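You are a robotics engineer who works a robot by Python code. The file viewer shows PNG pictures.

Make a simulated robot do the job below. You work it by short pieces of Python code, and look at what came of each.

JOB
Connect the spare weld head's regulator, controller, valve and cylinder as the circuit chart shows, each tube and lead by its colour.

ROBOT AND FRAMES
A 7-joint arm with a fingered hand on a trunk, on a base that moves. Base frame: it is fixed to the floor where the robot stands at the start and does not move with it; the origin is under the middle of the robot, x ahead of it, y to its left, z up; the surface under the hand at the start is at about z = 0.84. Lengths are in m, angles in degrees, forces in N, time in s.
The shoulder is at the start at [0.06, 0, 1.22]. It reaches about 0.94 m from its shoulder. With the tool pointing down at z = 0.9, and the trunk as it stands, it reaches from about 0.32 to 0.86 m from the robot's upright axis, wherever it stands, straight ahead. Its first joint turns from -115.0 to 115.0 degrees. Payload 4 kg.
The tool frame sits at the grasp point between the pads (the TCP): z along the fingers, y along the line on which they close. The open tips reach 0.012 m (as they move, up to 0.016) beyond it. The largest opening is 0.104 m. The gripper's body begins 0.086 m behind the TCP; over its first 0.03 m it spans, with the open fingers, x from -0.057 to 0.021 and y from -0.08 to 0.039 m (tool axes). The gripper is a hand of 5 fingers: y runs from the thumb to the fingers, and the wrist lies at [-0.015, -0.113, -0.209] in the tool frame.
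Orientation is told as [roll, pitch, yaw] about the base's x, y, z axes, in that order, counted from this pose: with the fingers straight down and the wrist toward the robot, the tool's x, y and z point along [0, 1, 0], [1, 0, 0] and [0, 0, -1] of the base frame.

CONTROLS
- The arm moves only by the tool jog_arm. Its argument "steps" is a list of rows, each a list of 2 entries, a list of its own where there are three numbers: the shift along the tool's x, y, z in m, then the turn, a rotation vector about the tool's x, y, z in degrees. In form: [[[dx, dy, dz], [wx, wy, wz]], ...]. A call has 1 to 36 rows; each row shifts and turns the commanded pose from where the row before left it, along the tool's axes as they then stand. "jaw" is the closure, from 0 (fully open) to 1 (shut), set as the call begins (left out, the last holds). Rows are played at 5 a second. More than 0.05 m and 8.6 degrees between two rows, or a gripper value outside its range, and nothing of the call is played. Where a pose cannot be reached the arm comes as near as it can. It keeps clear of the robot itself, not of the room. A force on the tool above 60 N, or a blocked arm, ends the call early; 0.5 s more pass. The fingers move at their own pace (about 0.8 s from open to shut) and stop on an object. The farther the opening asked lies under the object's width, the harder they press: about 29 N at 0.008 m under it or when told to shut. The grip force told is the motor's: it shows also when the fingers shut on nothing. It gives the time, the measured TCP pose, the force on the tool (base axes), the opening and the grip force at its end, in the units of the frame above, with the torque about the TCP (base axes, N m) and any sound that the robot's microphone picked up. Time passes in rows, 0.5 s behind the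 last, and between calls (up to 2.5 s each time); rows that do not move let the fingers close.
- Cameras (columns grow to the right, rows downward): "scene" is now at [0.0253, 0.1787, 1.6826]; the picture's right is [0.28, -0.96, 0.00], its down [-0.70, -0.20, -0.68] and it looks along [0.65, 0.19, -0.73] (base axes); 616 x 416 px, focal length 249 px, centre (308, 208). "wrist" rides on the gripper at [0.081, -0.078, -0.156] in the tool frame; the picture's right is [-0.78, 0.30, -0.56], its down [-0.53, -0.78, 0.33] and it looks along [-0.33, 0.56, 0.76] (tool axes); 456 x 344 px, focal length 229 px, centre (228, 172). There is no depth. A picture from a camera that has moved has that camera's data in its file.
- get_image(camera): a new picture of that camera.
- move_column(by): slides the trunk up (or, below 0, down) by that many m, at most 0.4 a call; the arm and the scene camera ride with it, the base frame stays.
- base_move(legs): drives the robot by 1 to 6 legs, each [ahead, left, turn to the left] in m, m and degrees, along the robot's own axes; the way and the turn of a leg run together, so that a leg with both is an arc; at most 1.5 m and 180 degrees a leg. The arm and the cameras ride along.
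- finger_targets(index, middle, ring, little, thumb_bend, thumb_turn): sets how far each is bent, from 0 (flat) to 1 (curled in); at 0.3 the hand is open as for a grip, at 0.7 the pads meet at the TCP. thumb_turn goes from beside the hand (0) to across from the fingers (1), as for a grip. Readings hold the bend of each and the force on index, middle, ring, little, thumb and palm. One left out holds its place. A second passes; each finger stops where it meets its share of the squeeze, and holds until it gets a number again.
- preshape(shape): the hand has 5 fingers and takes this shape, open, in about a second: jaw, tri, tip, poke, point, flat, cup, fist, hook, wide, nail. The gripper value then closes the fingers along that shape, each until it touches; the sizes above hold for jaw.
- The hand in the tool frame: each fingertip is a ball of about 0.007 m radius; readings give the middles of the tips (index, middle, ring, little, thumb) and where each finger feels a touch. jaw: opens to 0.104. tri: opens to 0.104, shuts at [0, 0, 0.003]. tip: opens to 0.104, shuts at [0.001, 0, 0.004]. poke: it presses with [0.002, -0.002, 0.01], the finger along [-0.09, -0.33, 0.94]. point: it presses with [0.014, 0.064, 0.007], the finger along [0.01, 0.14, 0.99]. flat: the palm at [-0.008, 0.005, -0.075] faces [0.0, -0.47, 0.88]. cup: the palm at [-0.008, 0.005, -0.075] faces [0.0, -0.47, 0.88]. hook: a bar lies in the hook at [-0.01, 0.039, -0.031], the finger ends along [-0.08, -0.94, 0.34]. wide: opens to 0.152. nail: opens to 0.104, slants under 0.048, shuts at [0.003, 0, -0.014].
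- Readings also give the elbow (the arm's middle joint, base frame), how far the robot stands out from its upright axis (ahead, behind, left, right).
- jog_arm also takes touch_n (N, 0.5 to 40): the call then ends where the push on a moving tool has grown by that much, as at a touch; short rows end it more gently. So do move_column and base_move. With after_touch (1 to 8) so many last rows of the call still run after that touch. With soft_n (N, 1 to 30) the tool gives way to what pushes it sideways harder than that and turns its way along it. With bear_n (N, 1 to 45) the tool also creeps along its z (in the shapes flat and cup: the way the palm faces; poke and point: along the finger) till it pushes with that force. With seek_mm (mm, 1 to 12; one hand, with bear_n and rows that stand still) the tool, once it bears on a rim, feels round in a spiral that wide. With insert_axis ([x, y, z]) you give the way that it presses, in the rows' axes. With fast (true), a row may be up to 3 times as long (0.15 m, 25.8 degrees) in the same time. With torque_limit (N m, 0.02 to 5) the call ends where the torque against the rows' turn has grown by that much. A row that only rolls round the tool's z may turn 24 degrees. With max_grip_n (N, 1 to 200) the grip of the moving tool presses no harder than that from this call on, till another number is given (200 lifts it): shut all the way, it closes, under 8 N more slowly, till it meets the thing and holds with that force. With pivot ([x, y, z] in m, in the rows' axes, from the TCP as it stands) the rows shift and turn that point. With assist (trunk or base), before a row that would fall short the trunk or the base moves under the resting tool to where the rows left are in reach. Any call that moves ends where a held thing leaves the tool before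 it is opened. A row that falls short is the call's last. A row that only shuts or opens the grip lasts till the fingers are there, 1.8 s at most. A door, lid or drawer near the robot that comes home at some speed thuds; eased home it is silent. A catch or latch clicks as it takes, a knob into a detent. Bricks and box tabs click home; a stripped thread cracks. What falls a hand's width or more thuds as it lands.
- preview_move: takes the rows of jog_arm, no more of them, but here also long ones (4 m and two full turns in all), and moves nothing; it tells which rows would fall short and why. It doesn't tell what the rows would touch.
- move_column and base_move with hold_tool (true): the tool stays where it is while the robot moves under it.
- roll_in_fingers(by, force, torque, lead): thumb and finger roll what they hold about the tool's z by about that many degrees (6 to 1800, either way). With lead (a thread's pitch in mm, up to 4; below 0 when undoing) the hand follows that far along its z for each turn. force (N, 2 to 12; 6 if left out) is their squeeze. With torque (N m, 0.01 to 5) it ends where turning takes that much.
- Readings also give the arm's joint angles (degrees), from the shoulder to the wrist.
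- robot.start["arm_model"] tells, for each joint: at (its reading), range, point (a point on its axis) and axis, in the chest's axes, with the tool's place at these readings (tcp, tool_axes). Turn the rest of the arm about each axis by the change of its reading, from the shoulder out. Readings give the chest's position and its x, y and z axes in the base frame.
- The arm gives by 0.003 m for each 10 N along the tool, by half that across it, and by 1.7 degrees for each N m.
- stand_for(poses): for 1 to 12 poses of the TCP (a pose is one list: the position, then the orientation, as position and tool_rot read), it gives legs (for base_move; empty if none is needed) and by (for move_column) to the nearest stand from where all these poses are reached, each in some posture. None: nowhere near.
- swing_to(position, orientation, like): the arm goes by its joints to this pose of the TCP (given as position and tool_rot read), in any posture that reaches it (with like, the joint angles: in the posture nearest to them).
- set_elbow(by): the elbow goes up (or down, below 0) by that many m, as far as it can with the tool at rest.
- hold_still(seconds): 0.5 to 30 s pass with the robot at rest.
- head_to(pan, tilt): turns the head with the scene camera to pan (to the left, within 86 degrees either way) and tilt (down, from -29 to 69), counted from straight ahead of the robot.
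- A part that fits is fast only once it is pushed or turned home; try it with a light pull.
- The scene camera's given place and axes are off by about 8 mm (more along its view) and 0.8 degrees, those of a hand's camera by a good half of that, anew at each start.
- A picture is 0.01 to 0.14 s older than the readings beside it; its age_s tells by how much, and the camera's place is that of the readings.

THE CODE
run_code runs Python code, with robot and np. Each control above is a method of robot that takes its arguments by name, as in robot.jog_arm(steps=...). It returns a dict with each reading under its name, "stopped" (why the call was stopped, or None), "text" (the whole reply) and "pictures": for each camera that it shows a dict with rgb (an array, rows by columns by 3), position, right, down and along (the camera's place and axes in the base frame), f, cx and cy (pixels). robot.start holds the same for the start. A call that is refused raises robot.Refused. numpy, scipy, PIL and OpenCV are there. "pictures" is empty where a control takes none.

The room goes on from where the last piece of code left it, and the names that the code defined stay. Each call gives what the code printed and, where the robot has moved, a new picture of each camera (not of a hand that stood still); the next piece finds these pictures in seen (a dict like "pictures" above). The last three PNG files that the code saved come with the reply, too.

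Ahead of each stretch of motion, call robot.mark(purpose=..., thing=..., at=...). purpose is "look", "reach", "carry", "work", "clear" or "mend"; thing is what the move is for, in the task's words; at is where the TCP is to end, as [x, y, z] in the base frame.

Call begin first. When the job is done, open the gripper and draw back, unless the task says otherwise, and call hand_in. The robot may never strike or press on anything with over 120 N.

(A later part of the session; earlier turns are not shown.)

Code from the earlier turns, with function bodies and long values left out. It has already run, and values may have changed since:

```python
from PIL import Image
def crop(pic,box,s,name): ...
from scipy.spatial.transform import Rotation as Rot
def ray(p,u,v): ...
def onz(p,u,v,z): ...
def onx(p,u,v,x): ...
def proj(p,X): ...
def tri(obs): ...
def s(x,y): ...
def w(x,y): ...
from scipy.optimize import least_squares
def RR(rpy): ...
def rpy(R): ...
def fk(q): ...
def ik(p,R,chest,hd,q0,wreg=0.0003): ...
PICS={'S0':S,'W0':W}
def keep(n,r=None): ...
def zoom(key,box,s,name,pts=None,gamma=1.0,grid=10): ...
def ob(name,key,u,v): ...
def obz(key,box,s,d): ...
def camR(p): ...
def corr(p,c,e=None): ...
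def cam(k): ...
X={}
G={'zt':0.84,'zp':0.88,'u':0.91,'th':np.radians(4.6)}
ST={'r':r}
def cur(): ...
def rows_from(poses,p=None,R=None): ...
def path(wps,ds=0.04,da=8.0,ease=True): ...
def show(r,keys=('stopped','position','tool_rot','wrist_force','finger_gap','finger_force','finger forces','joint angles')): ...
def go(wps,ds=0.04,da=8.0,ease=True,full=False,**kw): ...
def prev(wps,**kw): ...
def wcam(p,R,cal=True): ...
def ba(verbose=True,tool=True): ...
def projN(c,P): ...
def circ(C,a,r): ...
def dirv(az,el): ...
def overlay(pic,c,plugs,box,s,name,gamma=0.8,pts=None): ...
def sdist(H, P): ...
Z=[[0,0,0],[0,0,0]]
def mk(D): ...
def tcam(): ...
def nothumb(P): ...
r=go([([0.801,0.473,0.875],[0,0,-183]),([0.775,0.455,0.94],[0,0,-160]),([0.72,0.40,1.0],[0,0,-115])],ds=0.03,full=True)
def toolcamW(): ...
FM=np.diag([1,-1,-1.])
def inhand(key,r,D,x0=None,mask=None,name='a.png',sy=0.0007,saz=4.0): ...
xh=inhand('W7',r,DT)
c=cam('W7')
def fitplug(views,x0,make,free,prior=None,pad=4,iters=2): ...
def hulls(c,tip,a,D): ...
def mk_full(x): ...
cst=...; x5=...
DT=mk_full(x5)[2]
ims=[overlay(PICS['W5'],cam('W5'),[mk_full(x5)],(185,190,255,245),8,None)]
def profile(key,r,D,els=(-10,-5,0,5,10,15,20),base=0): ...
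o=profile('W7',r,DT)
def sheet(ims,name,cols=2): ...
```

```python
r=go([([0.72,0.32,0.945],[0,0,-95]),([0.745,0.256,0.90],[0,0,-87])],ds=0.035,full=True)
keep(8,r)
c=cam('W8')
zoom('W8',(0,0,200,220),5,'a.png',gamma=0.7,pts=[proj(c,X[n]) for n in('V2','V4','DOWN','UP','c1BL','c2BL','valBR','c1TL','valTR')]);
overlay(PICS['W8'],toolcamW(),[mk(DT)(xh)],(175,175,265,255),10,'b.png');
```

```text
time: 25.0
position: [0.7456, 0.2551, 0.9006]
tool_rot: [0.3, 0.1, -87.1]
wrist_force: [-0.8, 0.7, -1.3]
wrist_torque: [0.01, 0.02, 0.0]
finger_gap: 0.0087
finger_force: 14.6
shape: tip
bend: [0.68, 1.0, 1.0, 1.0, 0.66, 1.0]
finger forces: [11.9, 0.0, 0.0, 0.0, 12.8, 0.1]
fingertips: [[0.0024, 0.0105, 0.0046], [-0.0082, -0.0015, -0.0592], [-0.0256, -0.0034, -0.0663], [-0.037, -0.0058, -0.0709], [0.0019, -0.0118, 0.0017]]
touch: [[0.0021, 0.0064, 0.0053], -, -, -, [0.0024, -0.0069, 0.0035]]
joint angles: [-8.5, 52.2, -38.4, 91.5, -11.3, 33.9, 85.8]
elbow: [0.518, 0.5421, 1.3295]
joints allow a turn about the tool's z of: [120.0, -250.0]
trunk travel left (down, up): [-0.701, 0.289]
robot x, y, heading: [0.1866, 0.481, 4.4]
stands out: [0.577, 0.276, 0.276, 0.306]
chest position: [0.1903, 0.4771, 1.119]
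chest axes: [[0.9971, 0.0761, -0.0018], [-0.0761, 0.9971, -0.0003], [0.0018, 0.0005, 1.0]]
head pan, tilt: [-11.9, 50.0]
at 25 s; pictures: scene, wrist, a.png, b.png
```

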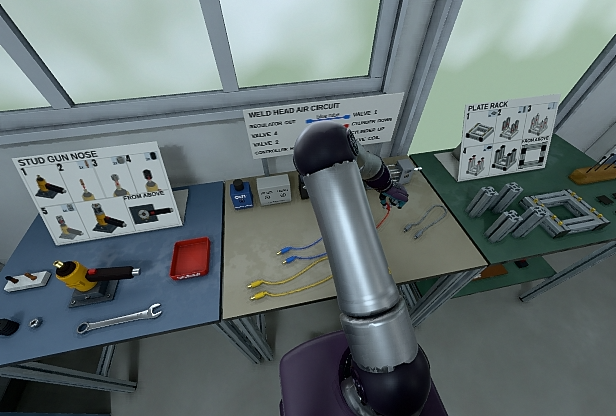

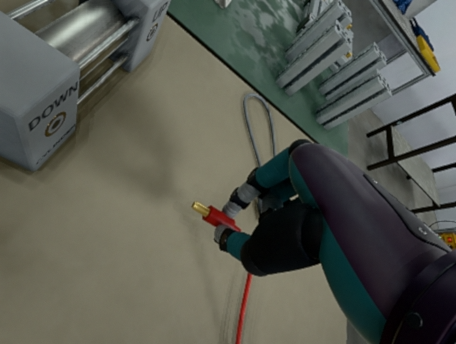

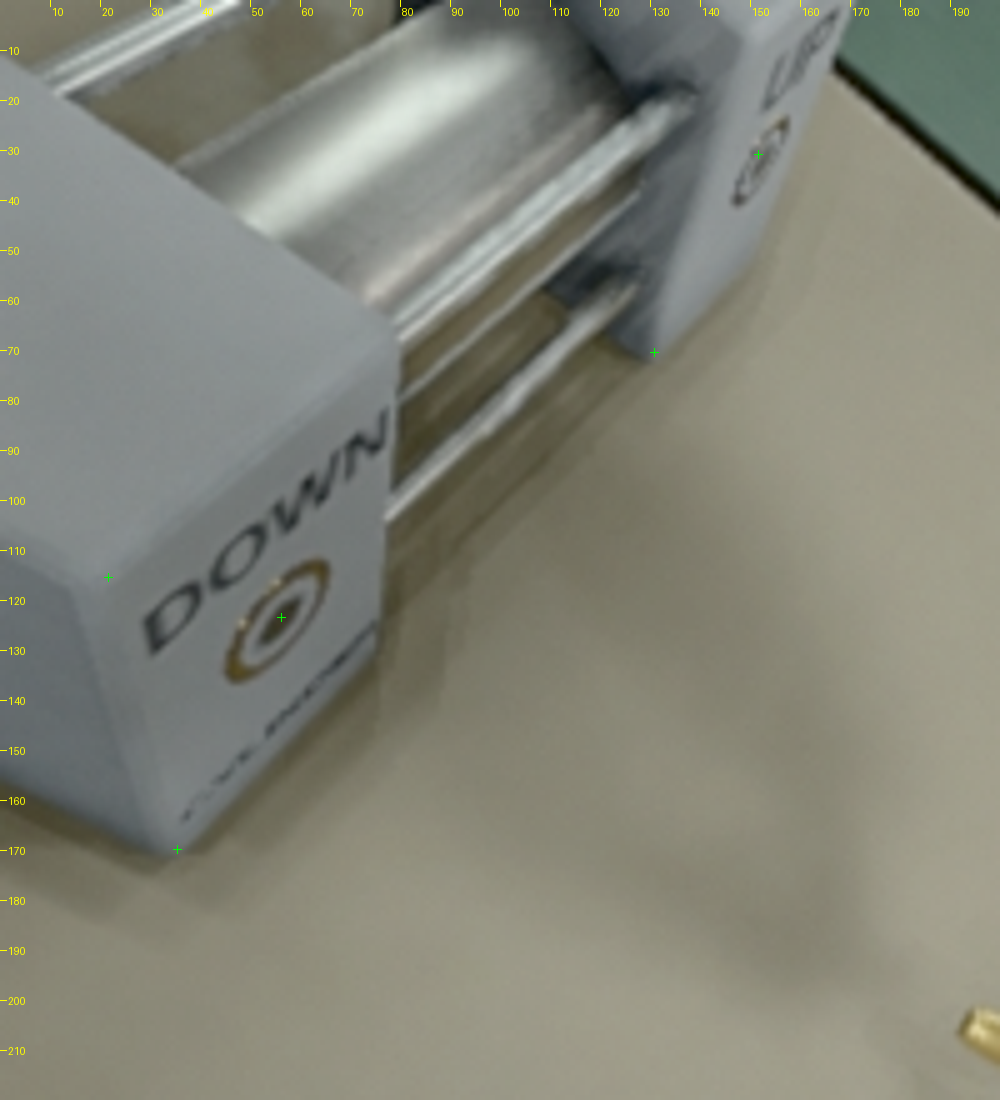

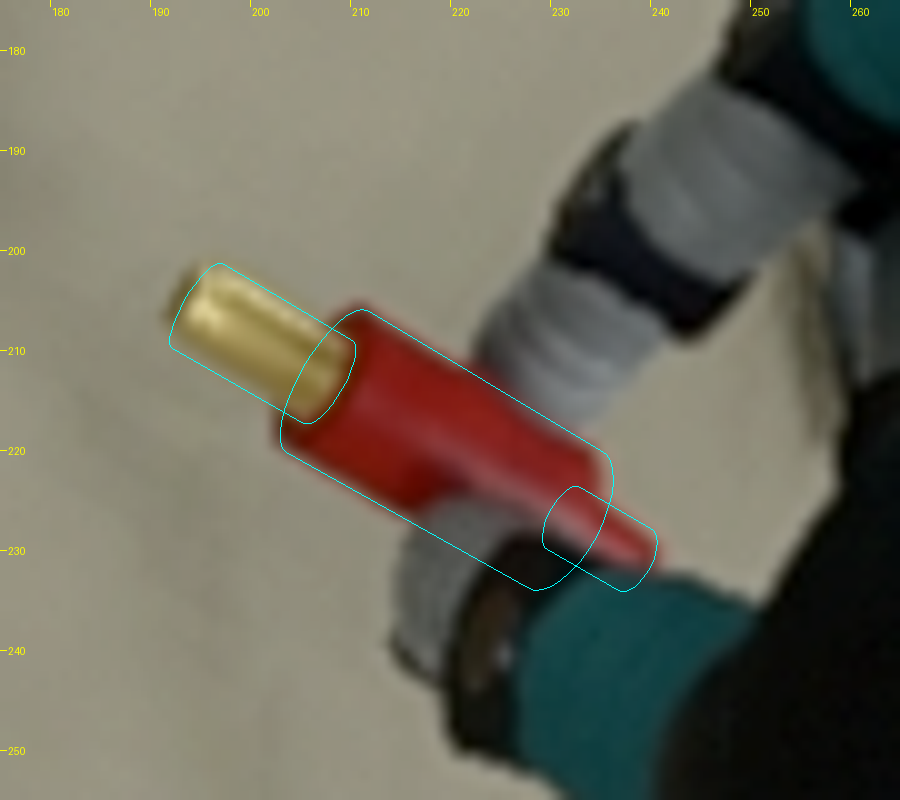

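```python
obz('W8',(0,0),5,dict(DOWN=(277,621),UP=(761,162)))
ba(['V4','DOWN','V2','V1','UP'])
def fit2(views,x0,make,free,sc,prior=None,pad=3.5,iters=2,blur=0.42):
    x=np.array(x0,float);free=list(free);sc=np.array(sc)[free]
    for it in range(iters):
        data=[]
        for pic,c,mk_ in views:
            Hs=hulls(c,*make(x));A=np.vstack(Hs);lo=np.maximum(np.floor(A.min(0)-pad),0).astype(int);hi=np.minimum(np.ceil(A.max(0)+pad),pic['rgb'].shape[1::-1]).astype(int)
            U,V=np.meshgrid(np.arange(lo[0],hi[0]),np.arange(lo[1],hi[1]));P=np.c_[U.ravel()+.5,V.ravel()+.5]
            k=(np.minimum(sdist(Hs[0],P),sdist(Hs[1],P))<pad)
            if mk_ is not None:k&=mk_(P)
            P=P[k];I=pic['rgb'][(P[:,1]).astype(int),(P[:,0]).astype(int)].astype(float)
            tip,a,D=make(x);A,B=projN(c,np.array([tip,tip-a*0.04]));L=np.linalg.norm(B-A);e=(B-A)/L
            s_=(P-A)@e/L-0.5;t_=(P-A)@[-e[1],e[0]]/(L*0.2)
            data.append((c,P,I,s_,np.clip(t_,-1.3,1.3)))
        xb=x.copy()
        def f(y):
            xx=xb.copy();xx[free]+=y*sc;res=[]
            for c,P,F,s_,t_ in data:
                ds=[sdist(H,P) for H in hulls(c,*make(xx))]
                m=[1/(1+np.exp(np.clip(d/blur,-30,30))) for d in ds]
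                n=m[0];b=np.maximum(m[1],m[2])*(1-n);g=1-n-b;tn=np.clip(t_*1.7,-1.2,1.2);tb=np.clip(t_,-.85,.85)
                M=np.c_[n,n*tn,n*tn**2,n*tn**3,n*tn**4,n*s_,b,b*tb,b*tb**2,b*tb**3,b*s_,g,g*s_,g*t_,g*s_*t_,g*s_**2]
                co=np.linalg.lstsq(M,F,rcond=None)[0];res.append(((M@co-F)/6).ravel())
            if prior is not None: res.append(prior(xx))
            return np.concatenate(res)
        def J(y): return np.array([(f(y+e*0.05)-f(y-e*0.05))/0.1 for e in np.eye(len(y))]).T
        s_=least_squares(f,np.zeros(len(free)),jac=J,loss='soft_l1',max_nfev=25);x[free]+=s_.x*sc
    return x,s_.cost/len(s_.fun)*1000
SC=[.001,.001,.001,1,1,.001,.001,.001,.001]
zl=G['zt']+0.0065
for k,t,az in(('W5',[0.7994,0.4402],-93),('W4',[0.7994,0.4402],-93),('W4',[0.8384,0.439],-93),('W3',[0.7994,0.4402],-93),('W2',X['b1tip'][:2],111),('W2',X['b2tip'][:2],111)):
    print(k,*fit2([(PICS[k],cam(k),(lambda P:np.hypot(P[:,0]-221,P[:,1]-245)>11) if k in('W4','W5') else None)],[*t,zl,az,0,0.0038,0.013,0.0065,0.026],mk_full,[0,1,3,5,6,7,8],SC))
```

```text
cost 40.9 W [-3.1136 -6.3195 -4.1038] [ 0.1907 -0.1996 -0.4761] sd [0.7402 0.8485 1.1352] S [ 1.579  -1.2368  5.8573] [ 0.5234 -0.399   0.3291]
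[0.8419 0.8852 0.9097 0.0689] 3.9474935565060134 sd [0.0009 0.0011 0.0014 0.003 ] tool [array([ 1.2, -0.4]), array([ 0.5, -0.5]), array([ 0.4, -0.6])]
V1 [0.8797 0.4663 0.8849] [0.8 0.8 1.2] W1[0.9 0.3] S1[-0.3  0. ] W0[-0.  -0.1] S0[ 0.5 -0.2] W3[-0.2  0.2]
V2 [0.8833 0.4113 0.8856] [0.9 0.9 1.2] S1[-0.5  0.1] W0[0.  0.3] S0[ 0.1 -0.3] W3[-0.  -0.1]
V4 [0.8875 0.3559 0.8856] [1.  1.  1.3] S1[ 0.2 -0.1] W0[-0.1  0.6] S0[-0.6 -0.2] W3[-0.1 -0.1]
DOWN [0.8935 0.2616 0.8847] [0.9 0.9 1.3] S1[-0.3  0.1] W0[-0.1 -0.2] W3[ 0.  -0.5] W8[0.1 0. ]
UP [0.9028 0.1214 0.8852] [1.1 1.5 1.3] W0[-0.1  0.1] W3[0.  0.2] W8[-0.1 -0.1]
W5 [  0.8005   0.4413   0.8484 -92.0983   0.       0.0045   0.0105   0.0069   0.0264] 491.4310022307513
W4 [  0.8005   0.4424   0.8484 -92.4052   0.       0.0044   0.011    0.0073   0.0255] 415.15922803607435
W4 [  0.8382   0.4399   0.8484 -92.8453   0.       0.0044   0.0116   0.0068   0.0257] 406.1509221063116
W3 [  0.8006   0.4458   0.8484 -93.0367   0.       0.0079   0.0031   0.0075   0.0293] 543.2951345582984
W2 [  0.6385   0.6605   0.8484 110.7769   0.       0.0069   0.01     0.0069   0.0267] 630.0627723274335
W2 [  0.6013   0.6461   0.8484 110.6351   0.       0.0064   0.0106   0.0068   0.0262] 592.9763040667738
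at 25 s; pictures: none, as the robot has not moved
```

```python
DT=dict(rn=0.004,Ln=0.013,rb=0.0069,Lb=0.026,rr=0.0032,Lr=0.009)
def mkh(x):  # x: s(tip ahead), y, z of the axis at x=0.002, az, el, rn, Ln, rb, Lb
    a=dirv(x[3],x[4]);return np.array([0.002,x[1],x[2]])+a*x[0],a,dict(rn=x[5],Ln=x[6],rb=x[7],Lb=x[8],rr=x[7]*0.47,Lr=0.009)
def handmask(r):
    c=toolcamW();ft=np.array(r['fingertips']);tp=proj(c,FM@ft[4]);ip=proj(c,FM@ft[0])
    return lambda P:(np.hypot(P[:,0]-tp[0]-1,P[:,1]-tp[1]-1)>12)&~((P[:,0]>tp[0])&(P[:,1]>tp[1]-5))
for key in('W7','W8'):
    for el in(-5,0,5,10,15):
        x,cst=fit2([(PICS[key],toolcamW(),handmask(r))],[0.031,0.001,-0.0045,1+el*0.45,el,0.004,0.013,0.0069,0.026],mkh,[0,1,3],SC);print(key,x[:5],mkh(x)[0],round(cst))
    x,cst=fit2([(PICS[key],toolcamW(),handmask(r))],[0.031,0.001,-0.0045,3,5,0.004,0.013,0.0069,0.026],mkh,[0,1,3,4,5,6,7],SC);print(key,x,mkh(x)[0],round(cst))
overlay(PICS['W8'],toolcamW(),[mkh(x)],(175,175,265,255),10,'b.png');
```

```text
W7 [ 0.0314  0.0022 -0.0045 -4.6873 -5.    ] [ 0.0332 -0.0004 -0.0072] 1419
W7 [ 0.0317  0.0022 -0.0045 -2.2919  0.    ] [ 0.0337  0.0009 -0.0045] 1415
W7 [ 0.0324  0.0022 -0.0045 -0.0234  5.    ] [ 0.0342  0.0022 -0.0017] 1432
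W7 [ 0.0328  0.0022 -0.0045  2.5453 10.    ] [0.0342 0.0036 0.0012] 1470
W7 [ 0.0333  0.0022 -0.0045  5.3473 15.    ] [0.034  0.0052 0.0041] 1470
W7 [ 0.0332  0.0021 -0.0045  6.0966 12.8145  0.0022  0.013   0.0063  0.026 ] [0.0342 0.0056 0.0029] 1244
W8 [ 0.0318  0.0023 -0.0045 -3.3053 -5.    ] [ 0.0336  0.0004 -0.0073] 1235
W8 [ 0.0321  0.0023 -0.0045 -0.6724  0.    ] [ 0.0341  0.0019 -0.0045] 1233
W8 [ 0.0326  0.0023 -0.0045  1.4883  5.    ] [ 0.0345  0.0031 -0.0017] 1256
W8 [ 0.0329  0.0023 -0.0045  3.7056 10.    ] [0.0344 0.0043 0.0012] 1293
W8 [ 0.0337  0.0022 -0.0045  6.2565 15.    ] [0.0344 0.0058 0.0042] 1324
W8 [ 0.0328  0.0022 -0.0045  4.8331  8.9431  0.0029  0.0125  0.0063  0.026 ] [0.0343 0.0049 0.0006] 1009
at 25 s; pictures: b.png
```

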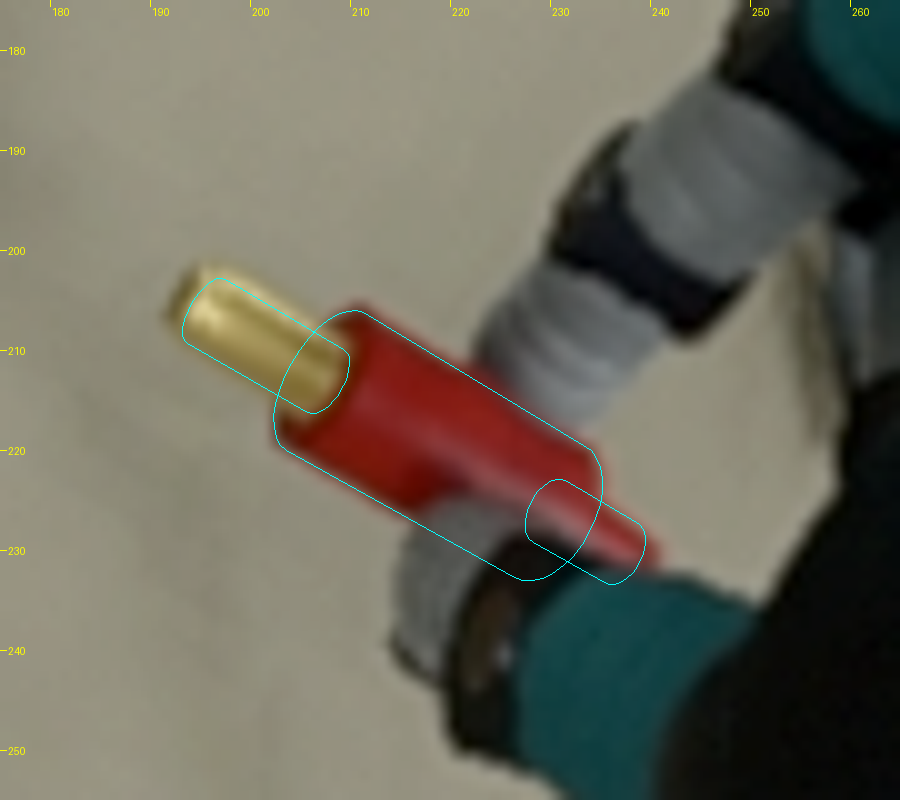

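```python
NIN=np.array([np.cos(G['th']),np.sin(G['th']),0]);LEFT=np.array([-NIN[1],NIN[0],0]);UPV=np.array([0,0,1.])
def port_pose(port,tipT,axT,depth,roll=0.0):
    """tipT, axT in the tool frame; returns TCP pose with the nose's tip at that depth in the port"""
    a=np.array(axT)/np.linalg.norm(axT);y=np.array([0,1.,0]);y=y-(y@a)*a;y/=np.linalg.norm(y)
    Bt=np.c_[a,y,np.cross(a,y)];Bw=np.c_[NIN,-LEFT,-UPV]
    R=Rot.from_rotvec(NIN*np.radians(roll)).as_matrix()@Bw@Bt.T
    return np.array(port)+NIN*depth-R@np.array(tipT),R
def tipstate(port,tipT,r=None):
    r=r or ST['r'];t=np.array(r['position'])+RR(r['tool_rot'])@tipT-port
    F=np.array(r.get('mean force') or r['wrist_force'])
    print('tip depth/left/up mm',(np.array([t@NIN,t@LEFT,t[2]])*1000).round(1),'force in/left/up',np.array([F@NIN,F@LEFT,F[2]]).round(1))
tipT=FM@np.array([0.035,0.002,-0.0043]);axT=FM@dirv(0.5,2)
port=X['DOWN'].copy();port[2]=0.885
p1,R1=port_pose(port,tipT,axT,-0.04);p2,_=port_pose(port,tipT,axT,-0.010)
print(p2,rpy(R1))
r=go([(p1,R1),(p2,R1)],ds=0.03);tipstate(port,tipT)
keep(9,r)
overlay(PICS['W9'],toolcamW(),[(FM@tipT,FM@axT,DT)],(120,120,280,280),6,'b.png',pts=[proj(cam('W9'),port)]);
```

```text
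[0.8488 0.2568 0.8905] [ -2.0001   0.     -86.5522]
5 rows stopped: None | position: [0.8486, 0.2567, 0.8907] | tool_rot: [-2.0, -0.1, -86.8] | wrist_force: [0.1, 0.2, -1.2] | finger_gap: 0.0087 | finger_force: 15.1 | finger forces: [11.9, 0.0, 0.0, 0.0, 12.8, 0.0] | joint angles: [-2.1, 64.6, -34.1, 63.5, -8.1, 50.3, 83.1]
tip depth/left/up mm [-10.2  -0.3   0.2] force in/left/up [ 0.1  0.2 -1.2]
at 27 s; pictures: scene, wrist, b.png
```

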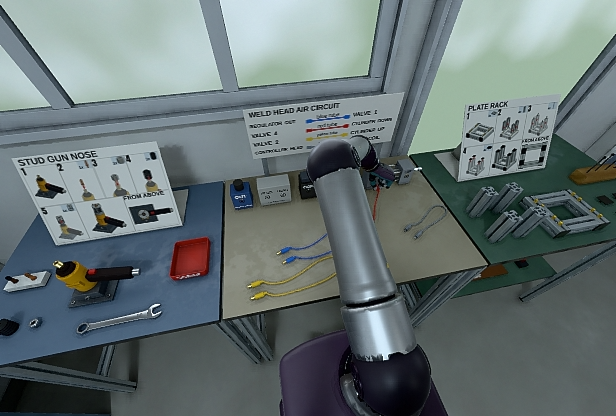

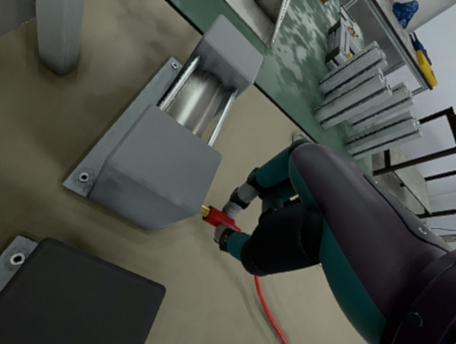

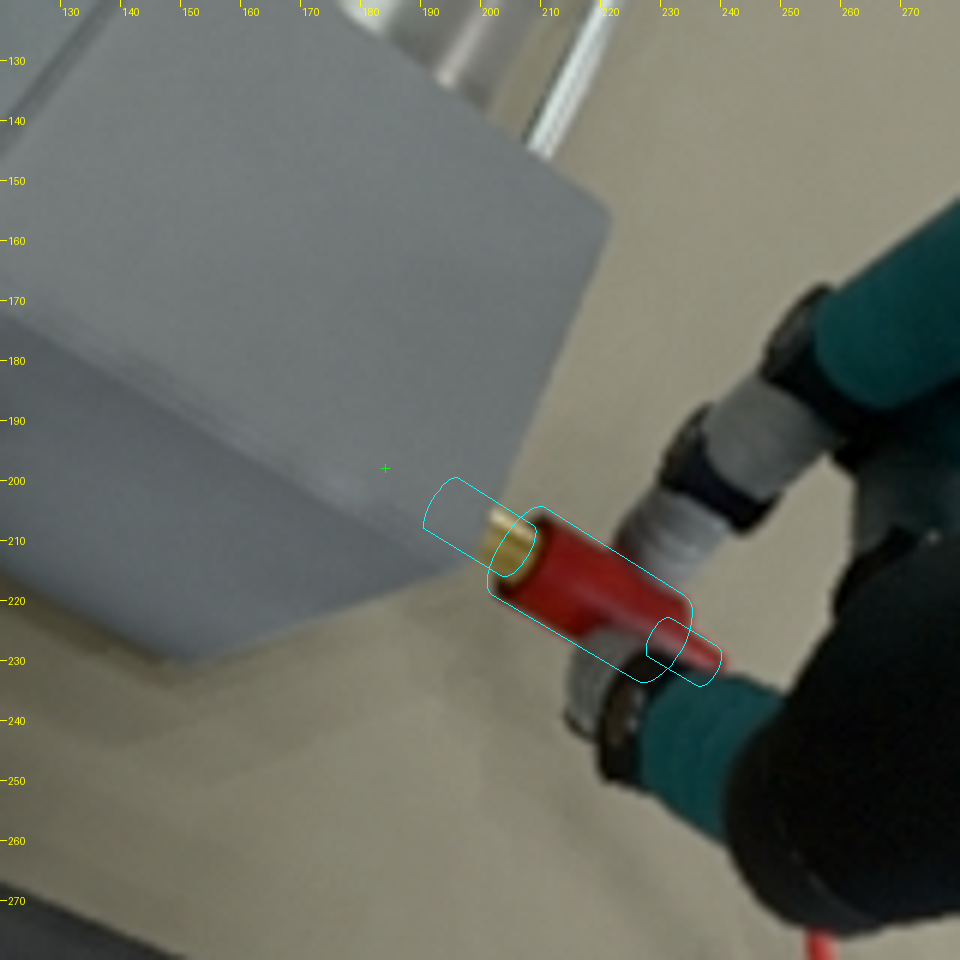

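```python
def push(d,step=0.002,dirw=None,**kw):
    p,R=cur();v=R.T@(NIN if dirw is None else np.array(dirw));n=max(1,int(round(abs(d)/step)))
    r=robot.jog_arm(steps=[[[float(a) for a in v*d/n],[0,0,0]]]*n+[Z]*kw.pop('rest',0),**kw);ST['r']=r
    t=r['text'].split('\n');print('\n'.join(l for l in t if not l.startswith(('elbow','joint','trunk','robot x','stands','chest','head','shape','bend'))))
    return r
robot.mark(purpose="work",thing="push red plug into cylinder DOWN",at=[float(a) for a in port_pose(port,tipT,axT,0.013)[0]])
r=push(0.024,touch_n=4);tipstate(port,tipT)
keep(10,r)
overlay(PICS['W10'],toolcamW(),[(FM@tipT,FM@axT,DT)],(175,175,265,255),10,'b.png',pts=[proj(cam('W10'),port)]);
```

```text
time: 28.6
position: [0.8575, 0.2577, 0.8895]
tool_rot: [-2.2, -0.1, -86.9]
wrist_force: [-3.1, 0.0, 0.9]
wrist_torque: [0.0, 0.01, -0.03]
finger_gap: 0.0078
finger_force: 15.2
finger forces: [12.1, 0.0, 0.1, 0.0, 13.0, 0.0]
fingertips: [[0.0024, 0.0105, 0.0046], [-0.0082, -0.0015, -0.0592], [-0.0256, -0.0034, -0.0663], [-0.037, -0.0058, -0.0709], [0.0009, -0.0121, 0.0023]]
touch: [[0.0023, 0.0056, 0.0051], -, -, -, [0.0009, -0.0068, 0.0035]]
stopped in row 8: the force on the tool changed by as much as was asked; the commanded pose now lies on the row's line, as far along as the tool got
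tip depth/left/up mm [-1.3  0.1 -1.1] force in/left/up [-3.1  0.2  0.9]
at 29 s; pictures: scene, wrist, b.png
```

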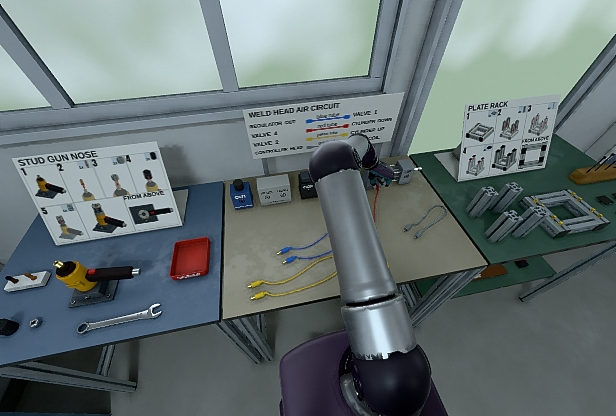

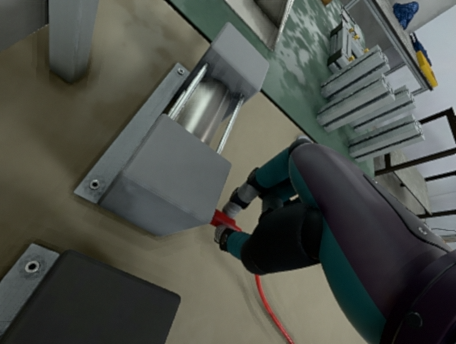

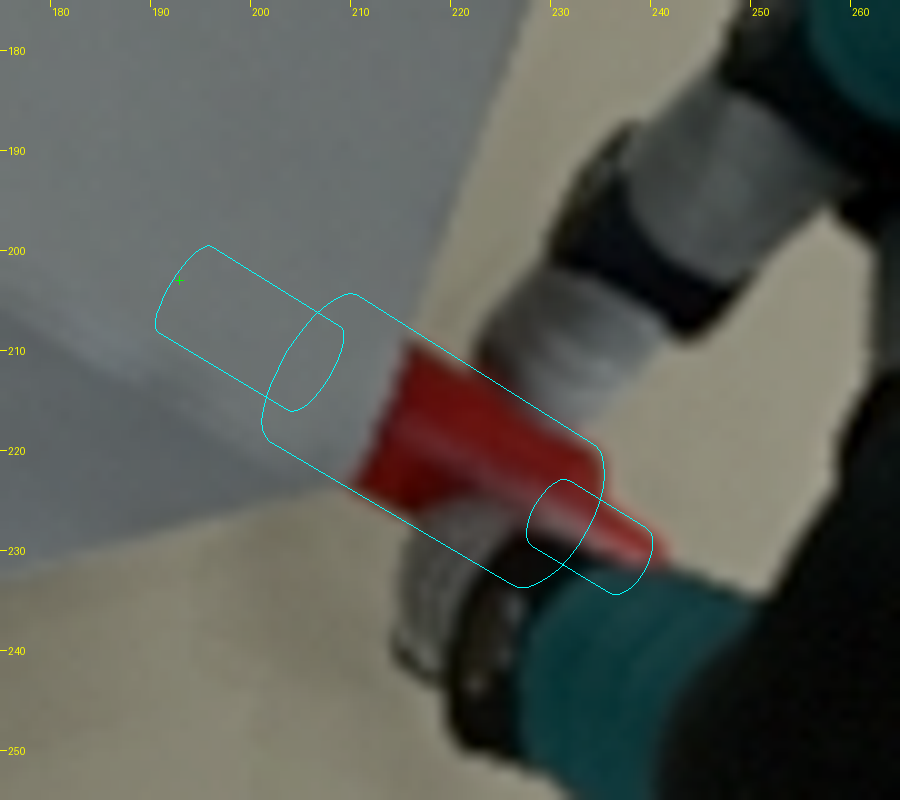

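```python
r=robot.hold_still(seconds=1.0);print(r['text']);print(r.keys())
zoom('S10',(350,150,420,215),14,'a.png',gamma=0.7,pts=[proj(cam('S10'),port)]);
```

```text
time: 29.6
position: [0.8575, 0.2577, 0.8897]
tool_rot: [-2.2, -0.1, -86.9]
wrist_force: [-2.6, -0.6, 0.6]
mean force: [-2.25, -0.61, 0.17]
wrist_torque: [-0.03, 0.02, -0.02]
finger_gap: 0.0078
finger_force: 14.8
shape: tip
bend: [0.68, 1.0, 1.0, 1.0, 0.66, 1.0]
finger forces: [12.0, 0.0, 0.0, 0.1, 13.0, 0.0]
fingertips: [[0.0024, 0.0105, 0.0046], [-0.0082, -0.0015, -0.0592], [-0.0256, -0.0034, -0.0663], [-0.037, -0.0058, -0.0709], [0.0009, -0.0121, 0.0023]]
touch: [[0.0012, 0.0055, 0.0051], -, -, -, [0.0011, -0.0076, 0.0038]]
joint angles: [-1.4, 65.9, -33.8, 60.5, -7.8, 51.9, 82.9]
elbow: [0.5657, 0.5115, 1.2619]
trunk travel left (down, up): [-0.699, 0.291]
robot x, y, heading: [0.1866, 0.481, 4.4]
stands out: [0.696, 0.276, 0.276, 0.312]
chest position: [0.1903, 0.4768, 1.1179]
chest axes: [[0.9971, 0.0761, -0.0019], [-0.0761, 0.9971, -0.0002], [0.0019, 0.0004, 1.0]]
head pan, tilt: [-11.9, 50.0]
dict_keys(['stopped', 'text', 'time', 'position', 'tool_rot', 'wrist_force', 'mean force', 'wrist_torque', 'finger_gap', 'finger_force', 'shape', 'bend', 'finger forces', 'fingertips', 'touch', 'joint angles', 'elbow', 'trunk travel left (down, up)', 'robot x, y, heading', 'stands out', 'chest position', 'chest axes', 'head pan, tilt', 'pictures'])
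at 30 s; pictures: scene, wrist, a.png
```

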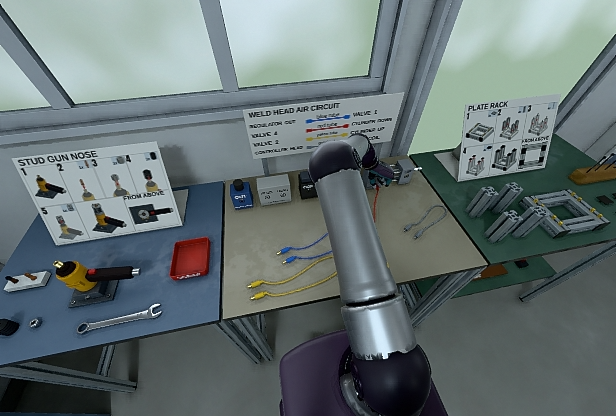

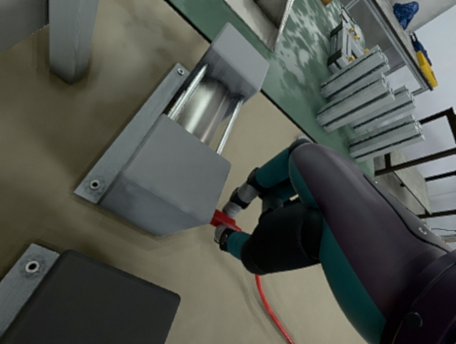

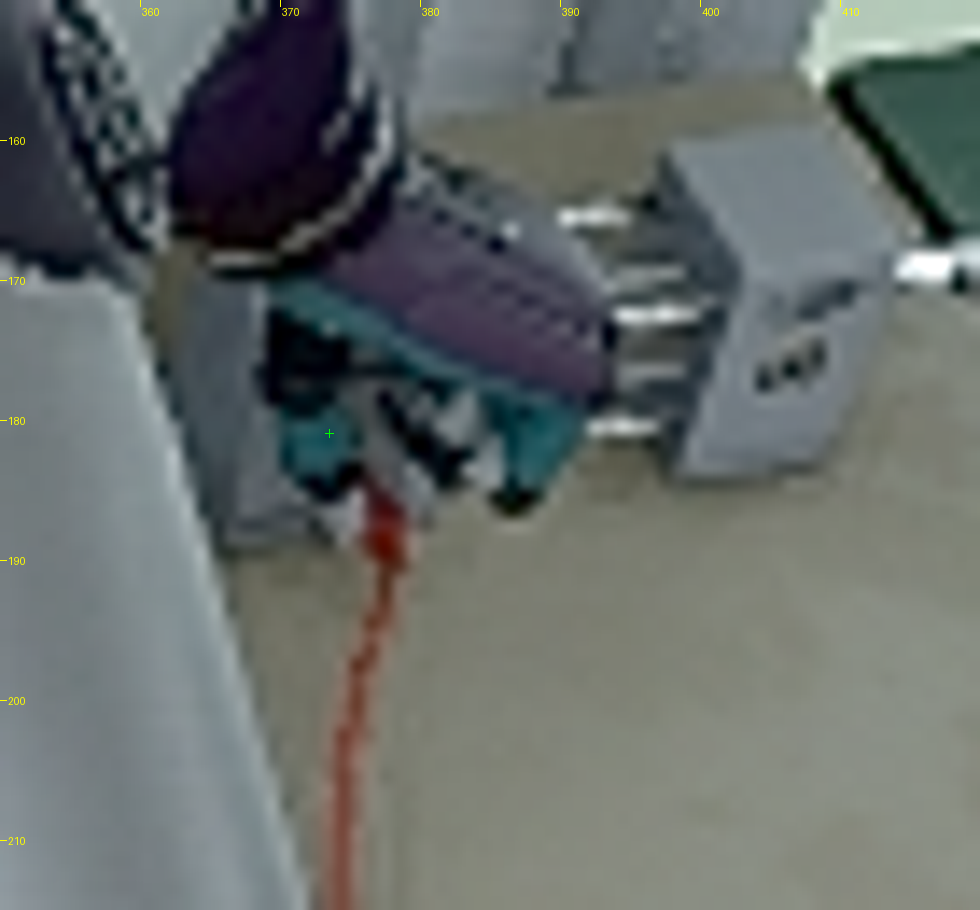

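```python
def seek(mm=5,n=12,rows=3,**kw):
    p,R=cur()
    r=robot.jog_arm(steps=[Z]*rows,bear_n=n,seek_mm=mm,insert_axis=[float(a) for a in R.T@NIN],**kw);ST['r']=r
    t=r['text'].split('\n');print('\n'.join(l for l in t if not l.startswith(('elbow','joint','trunk','robot x','stands','chest','head','shape','bend'))))
    return r
r=seek(5,12);tipstate(port,tipT)
keep(11,r)
overlay(PICS['W11'],toolcamW(),[(FM@tipT,FM@axT,DT)],(175,175,265,255),10,'b.png',pts=[proj(cam('W11'),port)]);
```

```text
time: 36.8
position: [0.8672, 0.2574, 0.8923]
tool_rot: [-3.0, -0.2, -86.6]
wrist_force: [0.7, -0.2, -0.2]
mean force: [-4.62, -0.09, 0.47]
wrist_torque: [-0.01, 0.02, 0.0]
finger_gap: 0.0002
finger_force: 8.6
finger forces: [0.1, 0.0, 0.0, 0.0, 0.1, 0.1]
fingertips: [[0.0022, 0.0053, 0.0034], [-0.0082, -0.0036, -0.0475], [-0.0251, -0.0075, -0.0562], [-0.0363, -0.0089, -0.0619], [-0.0001, -0.0062, 0.0031]]
the tool went since the first touch: [0.0079, 0.0006, 0.0028]
stopped in row 3: the held thing left the tool; the commanded pose is now the measured one
tip depth/left/up mm [ 8.3 -0.7  1.2] force in/left/up [-4.6  0.2  0.5]
at 37 s; pictures: scene, wrist, b.png
```

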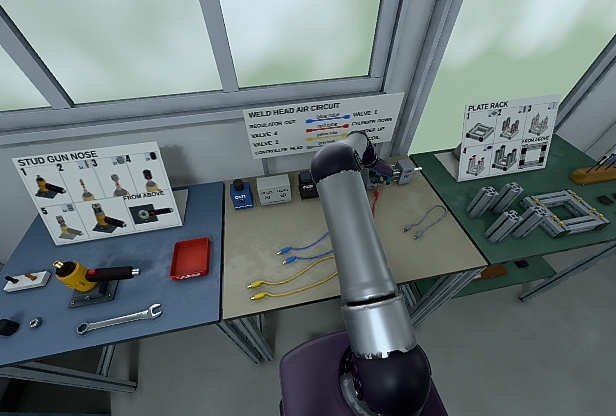

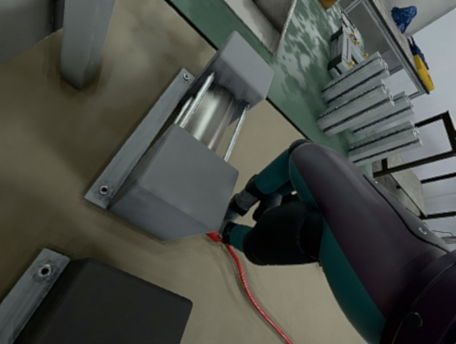

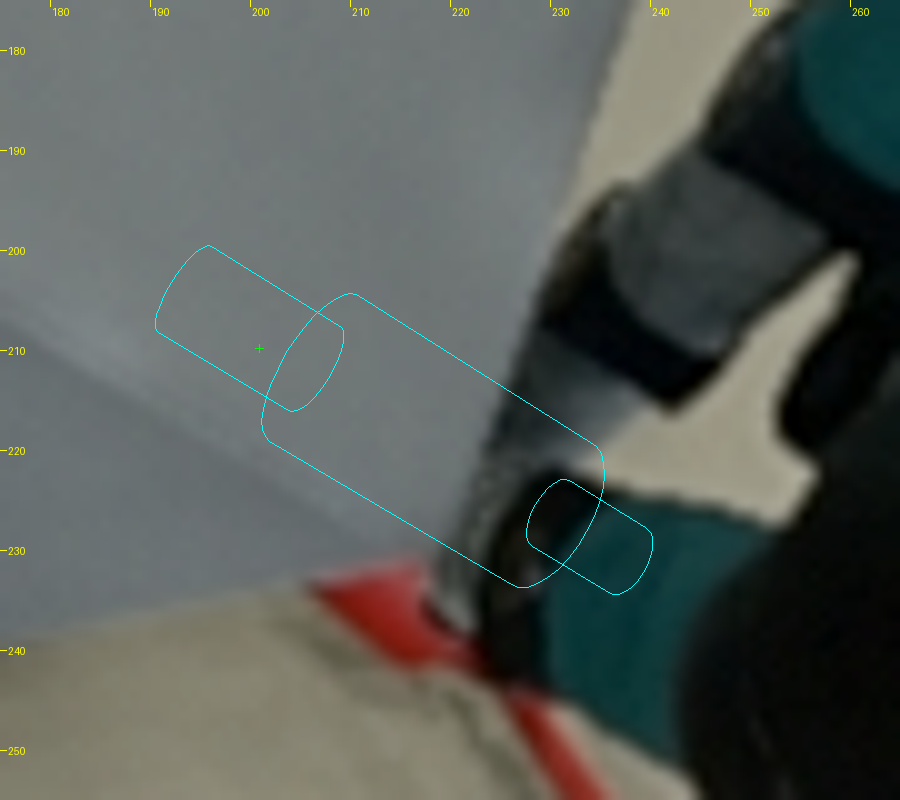

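```python
robot.mark(purpose="mend",thing="red plug that slipped from the pinch",at=[0.80,0.265,0.905])
r=go([([0.80,0.262,0.905],[0,0,-90])],ds=0.03)
r=robot.preshape(shape="nail");ST['r']=r;print(r['text'])
keep(12)
zoom('W12',(40,80,300,330),4,'a.png',gamma=0.7);
```

```text
4 rows stopped: None | position: [0.799, 0.2624, 0.9038] | tool_rot: [0.3, 0.4, -89.6] | wrist_force: [0.9, 0.2, 0.5] | finger_gap: 0.0002 | finger_force: 14.6 | finger forces: [0.1, 0.0, 0.0, 0.1, 0.1, 0.1] | joint angles: [-6.7, 57.3, -37.0, 78.4, -8.2, 43.6, 86.3]
time: 39.2
position: [0.7991, 0.2626, 0.9039]
tool_rot: [0.2, 0.4, -89.6]
wrist_force: [1.0, 0.1, -0.3]
wrist_torque: [-0.03, -0.01, 0.01]
finger_gap: 0.0957
finger_force: 0.1
shape: nail
bend: [0.33, 0.94, 0.96, 0.97, 0.32, 0.98]
finger forces: [0.0, 0.0, 0.0, 0.1, 0.0, 0.0]
fingertips: [[-0.0011, 0.0543, 0.0033], [-0.0076, -0.0053, -0.0484], [-0.0248, -0.0074, -0.0574], [-0.0365, -0.0077, -0.0628], [-0.0004, -0.0553, 0.002]]
joint angles: [-6.7, 57.4, -37.0, 78.3, -8.2, 43.7, 86.3]
elbow: [0.5351, 0.5366, 1.3098]
trunk travel left (down, up): [-0.699, 0.291]
robot x, y, heading: [0.1866, 0.481, 4.4]
stands out: [0.635, 0.276, 0.276, 0.323]
chest position: [0.1904, 0.4769, 1.1179]
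chest axes: [[0.9971, 0.0762, -0.002], [-0.0762, 0.9971, -0.0003], [0.002, 0.0005, 1.0]]
head pan, tilt: [-11.9, 50.0]
at 39 s; pictures: scene, wrist, a.png
```

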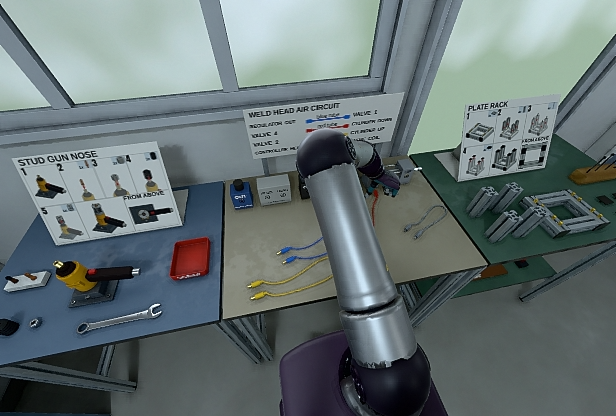

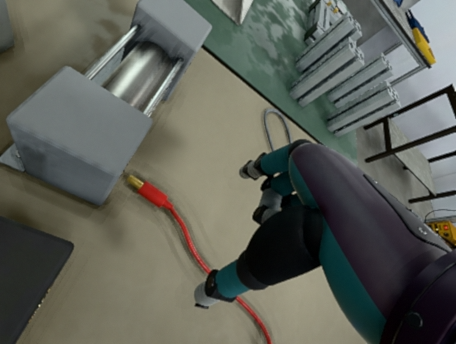

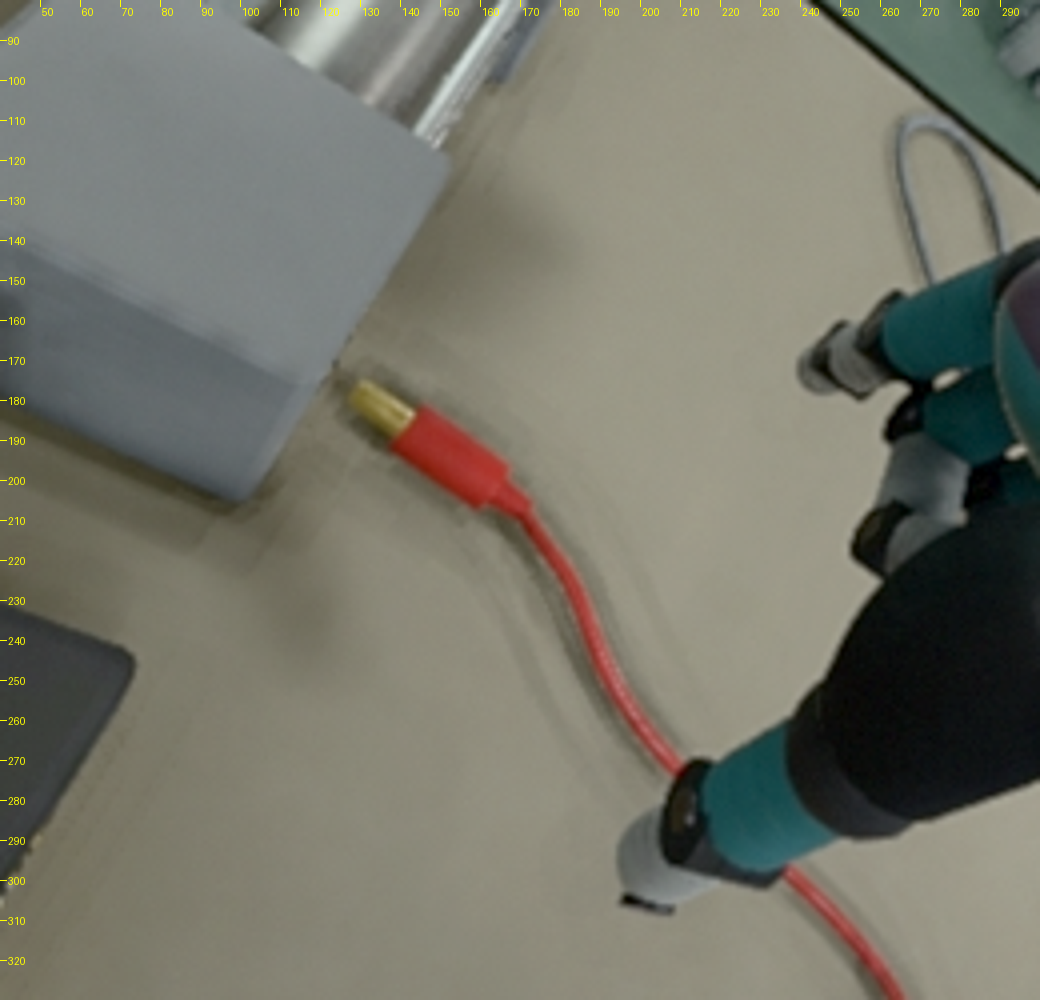

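```python
G['zt']=0.8408
DT=dict(rn=0.0039,Ln=0.0135,rb=0.0066,Lb=0.0255,rr=0.0032,Lr=0.009)
def lying(key,uv_tip,uv_rear,D,mask=None,name='a.png',z=None,fit=True):
    c=cam(key);z=z or G['zt']+D['rb']+0.0003
    t=onz(c,*uv_tip,z);b=onz(c,*uv_rear,z);az=np.degrees(np.arctan2(*(t-b)[[1,0]]));x=np.r_[t,az,0]
    print('clicked',x,'len',np.linalg.norm(t-b).round(4))
    if fit:
        x,cst=fitplug([(PICS[key],c,mask)],x,mk(D),[0,1,3]);print('fit',x,round(cst))
    m=(np.array(uv_tip)+uv_rear)/2;box=(int(m[0])-45,int(m[1])-40,int(m[0])+45,int(m[1])+40)
    overlay(PICS[key],c,[mk(D)(x)],box,9,name)
    return x
xl=lying('W12',(128.3,177),(171,207),DT)
g=xl[:3]-dirv(xl[3],0)*0.031
print(g,(xl[:3]-X['DOWN'])@NIN)
```

```text
clicked [ 0.886   0.2518  0.8477 -5.1078  0.    ] len 0.0492
fit [ 0.8847  0.252   0.8477 -5.3798  0.    ] 129
[0.8539 0.2549 0.8477] -0.009367453446513262
at 39 s; pictures: a.png
```

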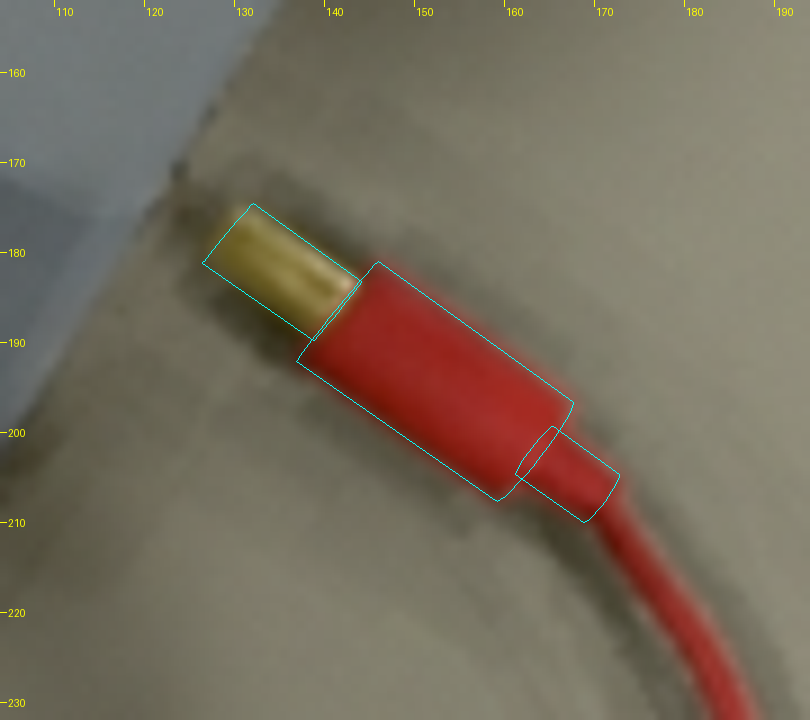

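```python
g=xl[:3]-dirv(xl[3],0)*0.0325
r=go([([g[0]-0.012,g[1]+0.001,0.89],[0,0,xl[3]-90]),([g[0],g[1],0.870],[0,0,xl[3]-90])],ds=0.015,jaw=0.76,full=True)
keep(13,r)
c=cam('W13')
overlay(PICS['W13'],c,[mk(DT)(xl)],(170,160,300,280),8,'a.png',pts=[proj(tcam(),t) for t in r['fingertips']]);
zoom('S13',(350,150,420,215),14,'b.png',gamma=0.7);
```

```text
time: 41.1
position: [0.8511, 0.2545, 0.8707]
tool_rot: [0.0, -0.4, -95.6]
wrist_force: [-0.2, 0.4, 0.2]
wrist_torque: [-0.02, -0.01, 0.01]
finger_gap: 0.0277
finger_force: 2.9
shape: nail
bend: [0.71, 0.93, 0.95, 0.96, 0.5, 1.0]
finger forces: [0.1, 0.1, 0.0, 0.0, 0.1, 0.1]
fingertips: [[0.002, 0.0204, -0.014], [-0.008, -0.004, -0.0483], [-0.0252, -0.0078, -0.0566], [-0.0359, -0.0081, -0.0607], [0.0025, -0.0216, -0.0146]]
joint angles: [-1.9, 69.1, -36.0, 58.9, -4.9, 54.8, 90.7]
elbow: [0.5716, 0.5154, 1.2436]
joints allow a turn about the tool's z of: [40.0, -180.0]
trunk travel left (down, up): [-0.699, 0.291]
robot x, y, heading: [0.1866, 0.481, 4.4]
stands out: [0.7, 0.276, 0.276, 0.335]
chest position: [0.1906, 0.4768, 1.1179]
chest axes: [[0.9971, 0.0762, -0.0022], [-0.0762, 0.9971, -0.0002], [0.0022, 0.0004, 1.0]]
head pan, tilt: [-12.0, 50.0]
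at 41 s; pictures: scene, wrist, a.png, b.png
```

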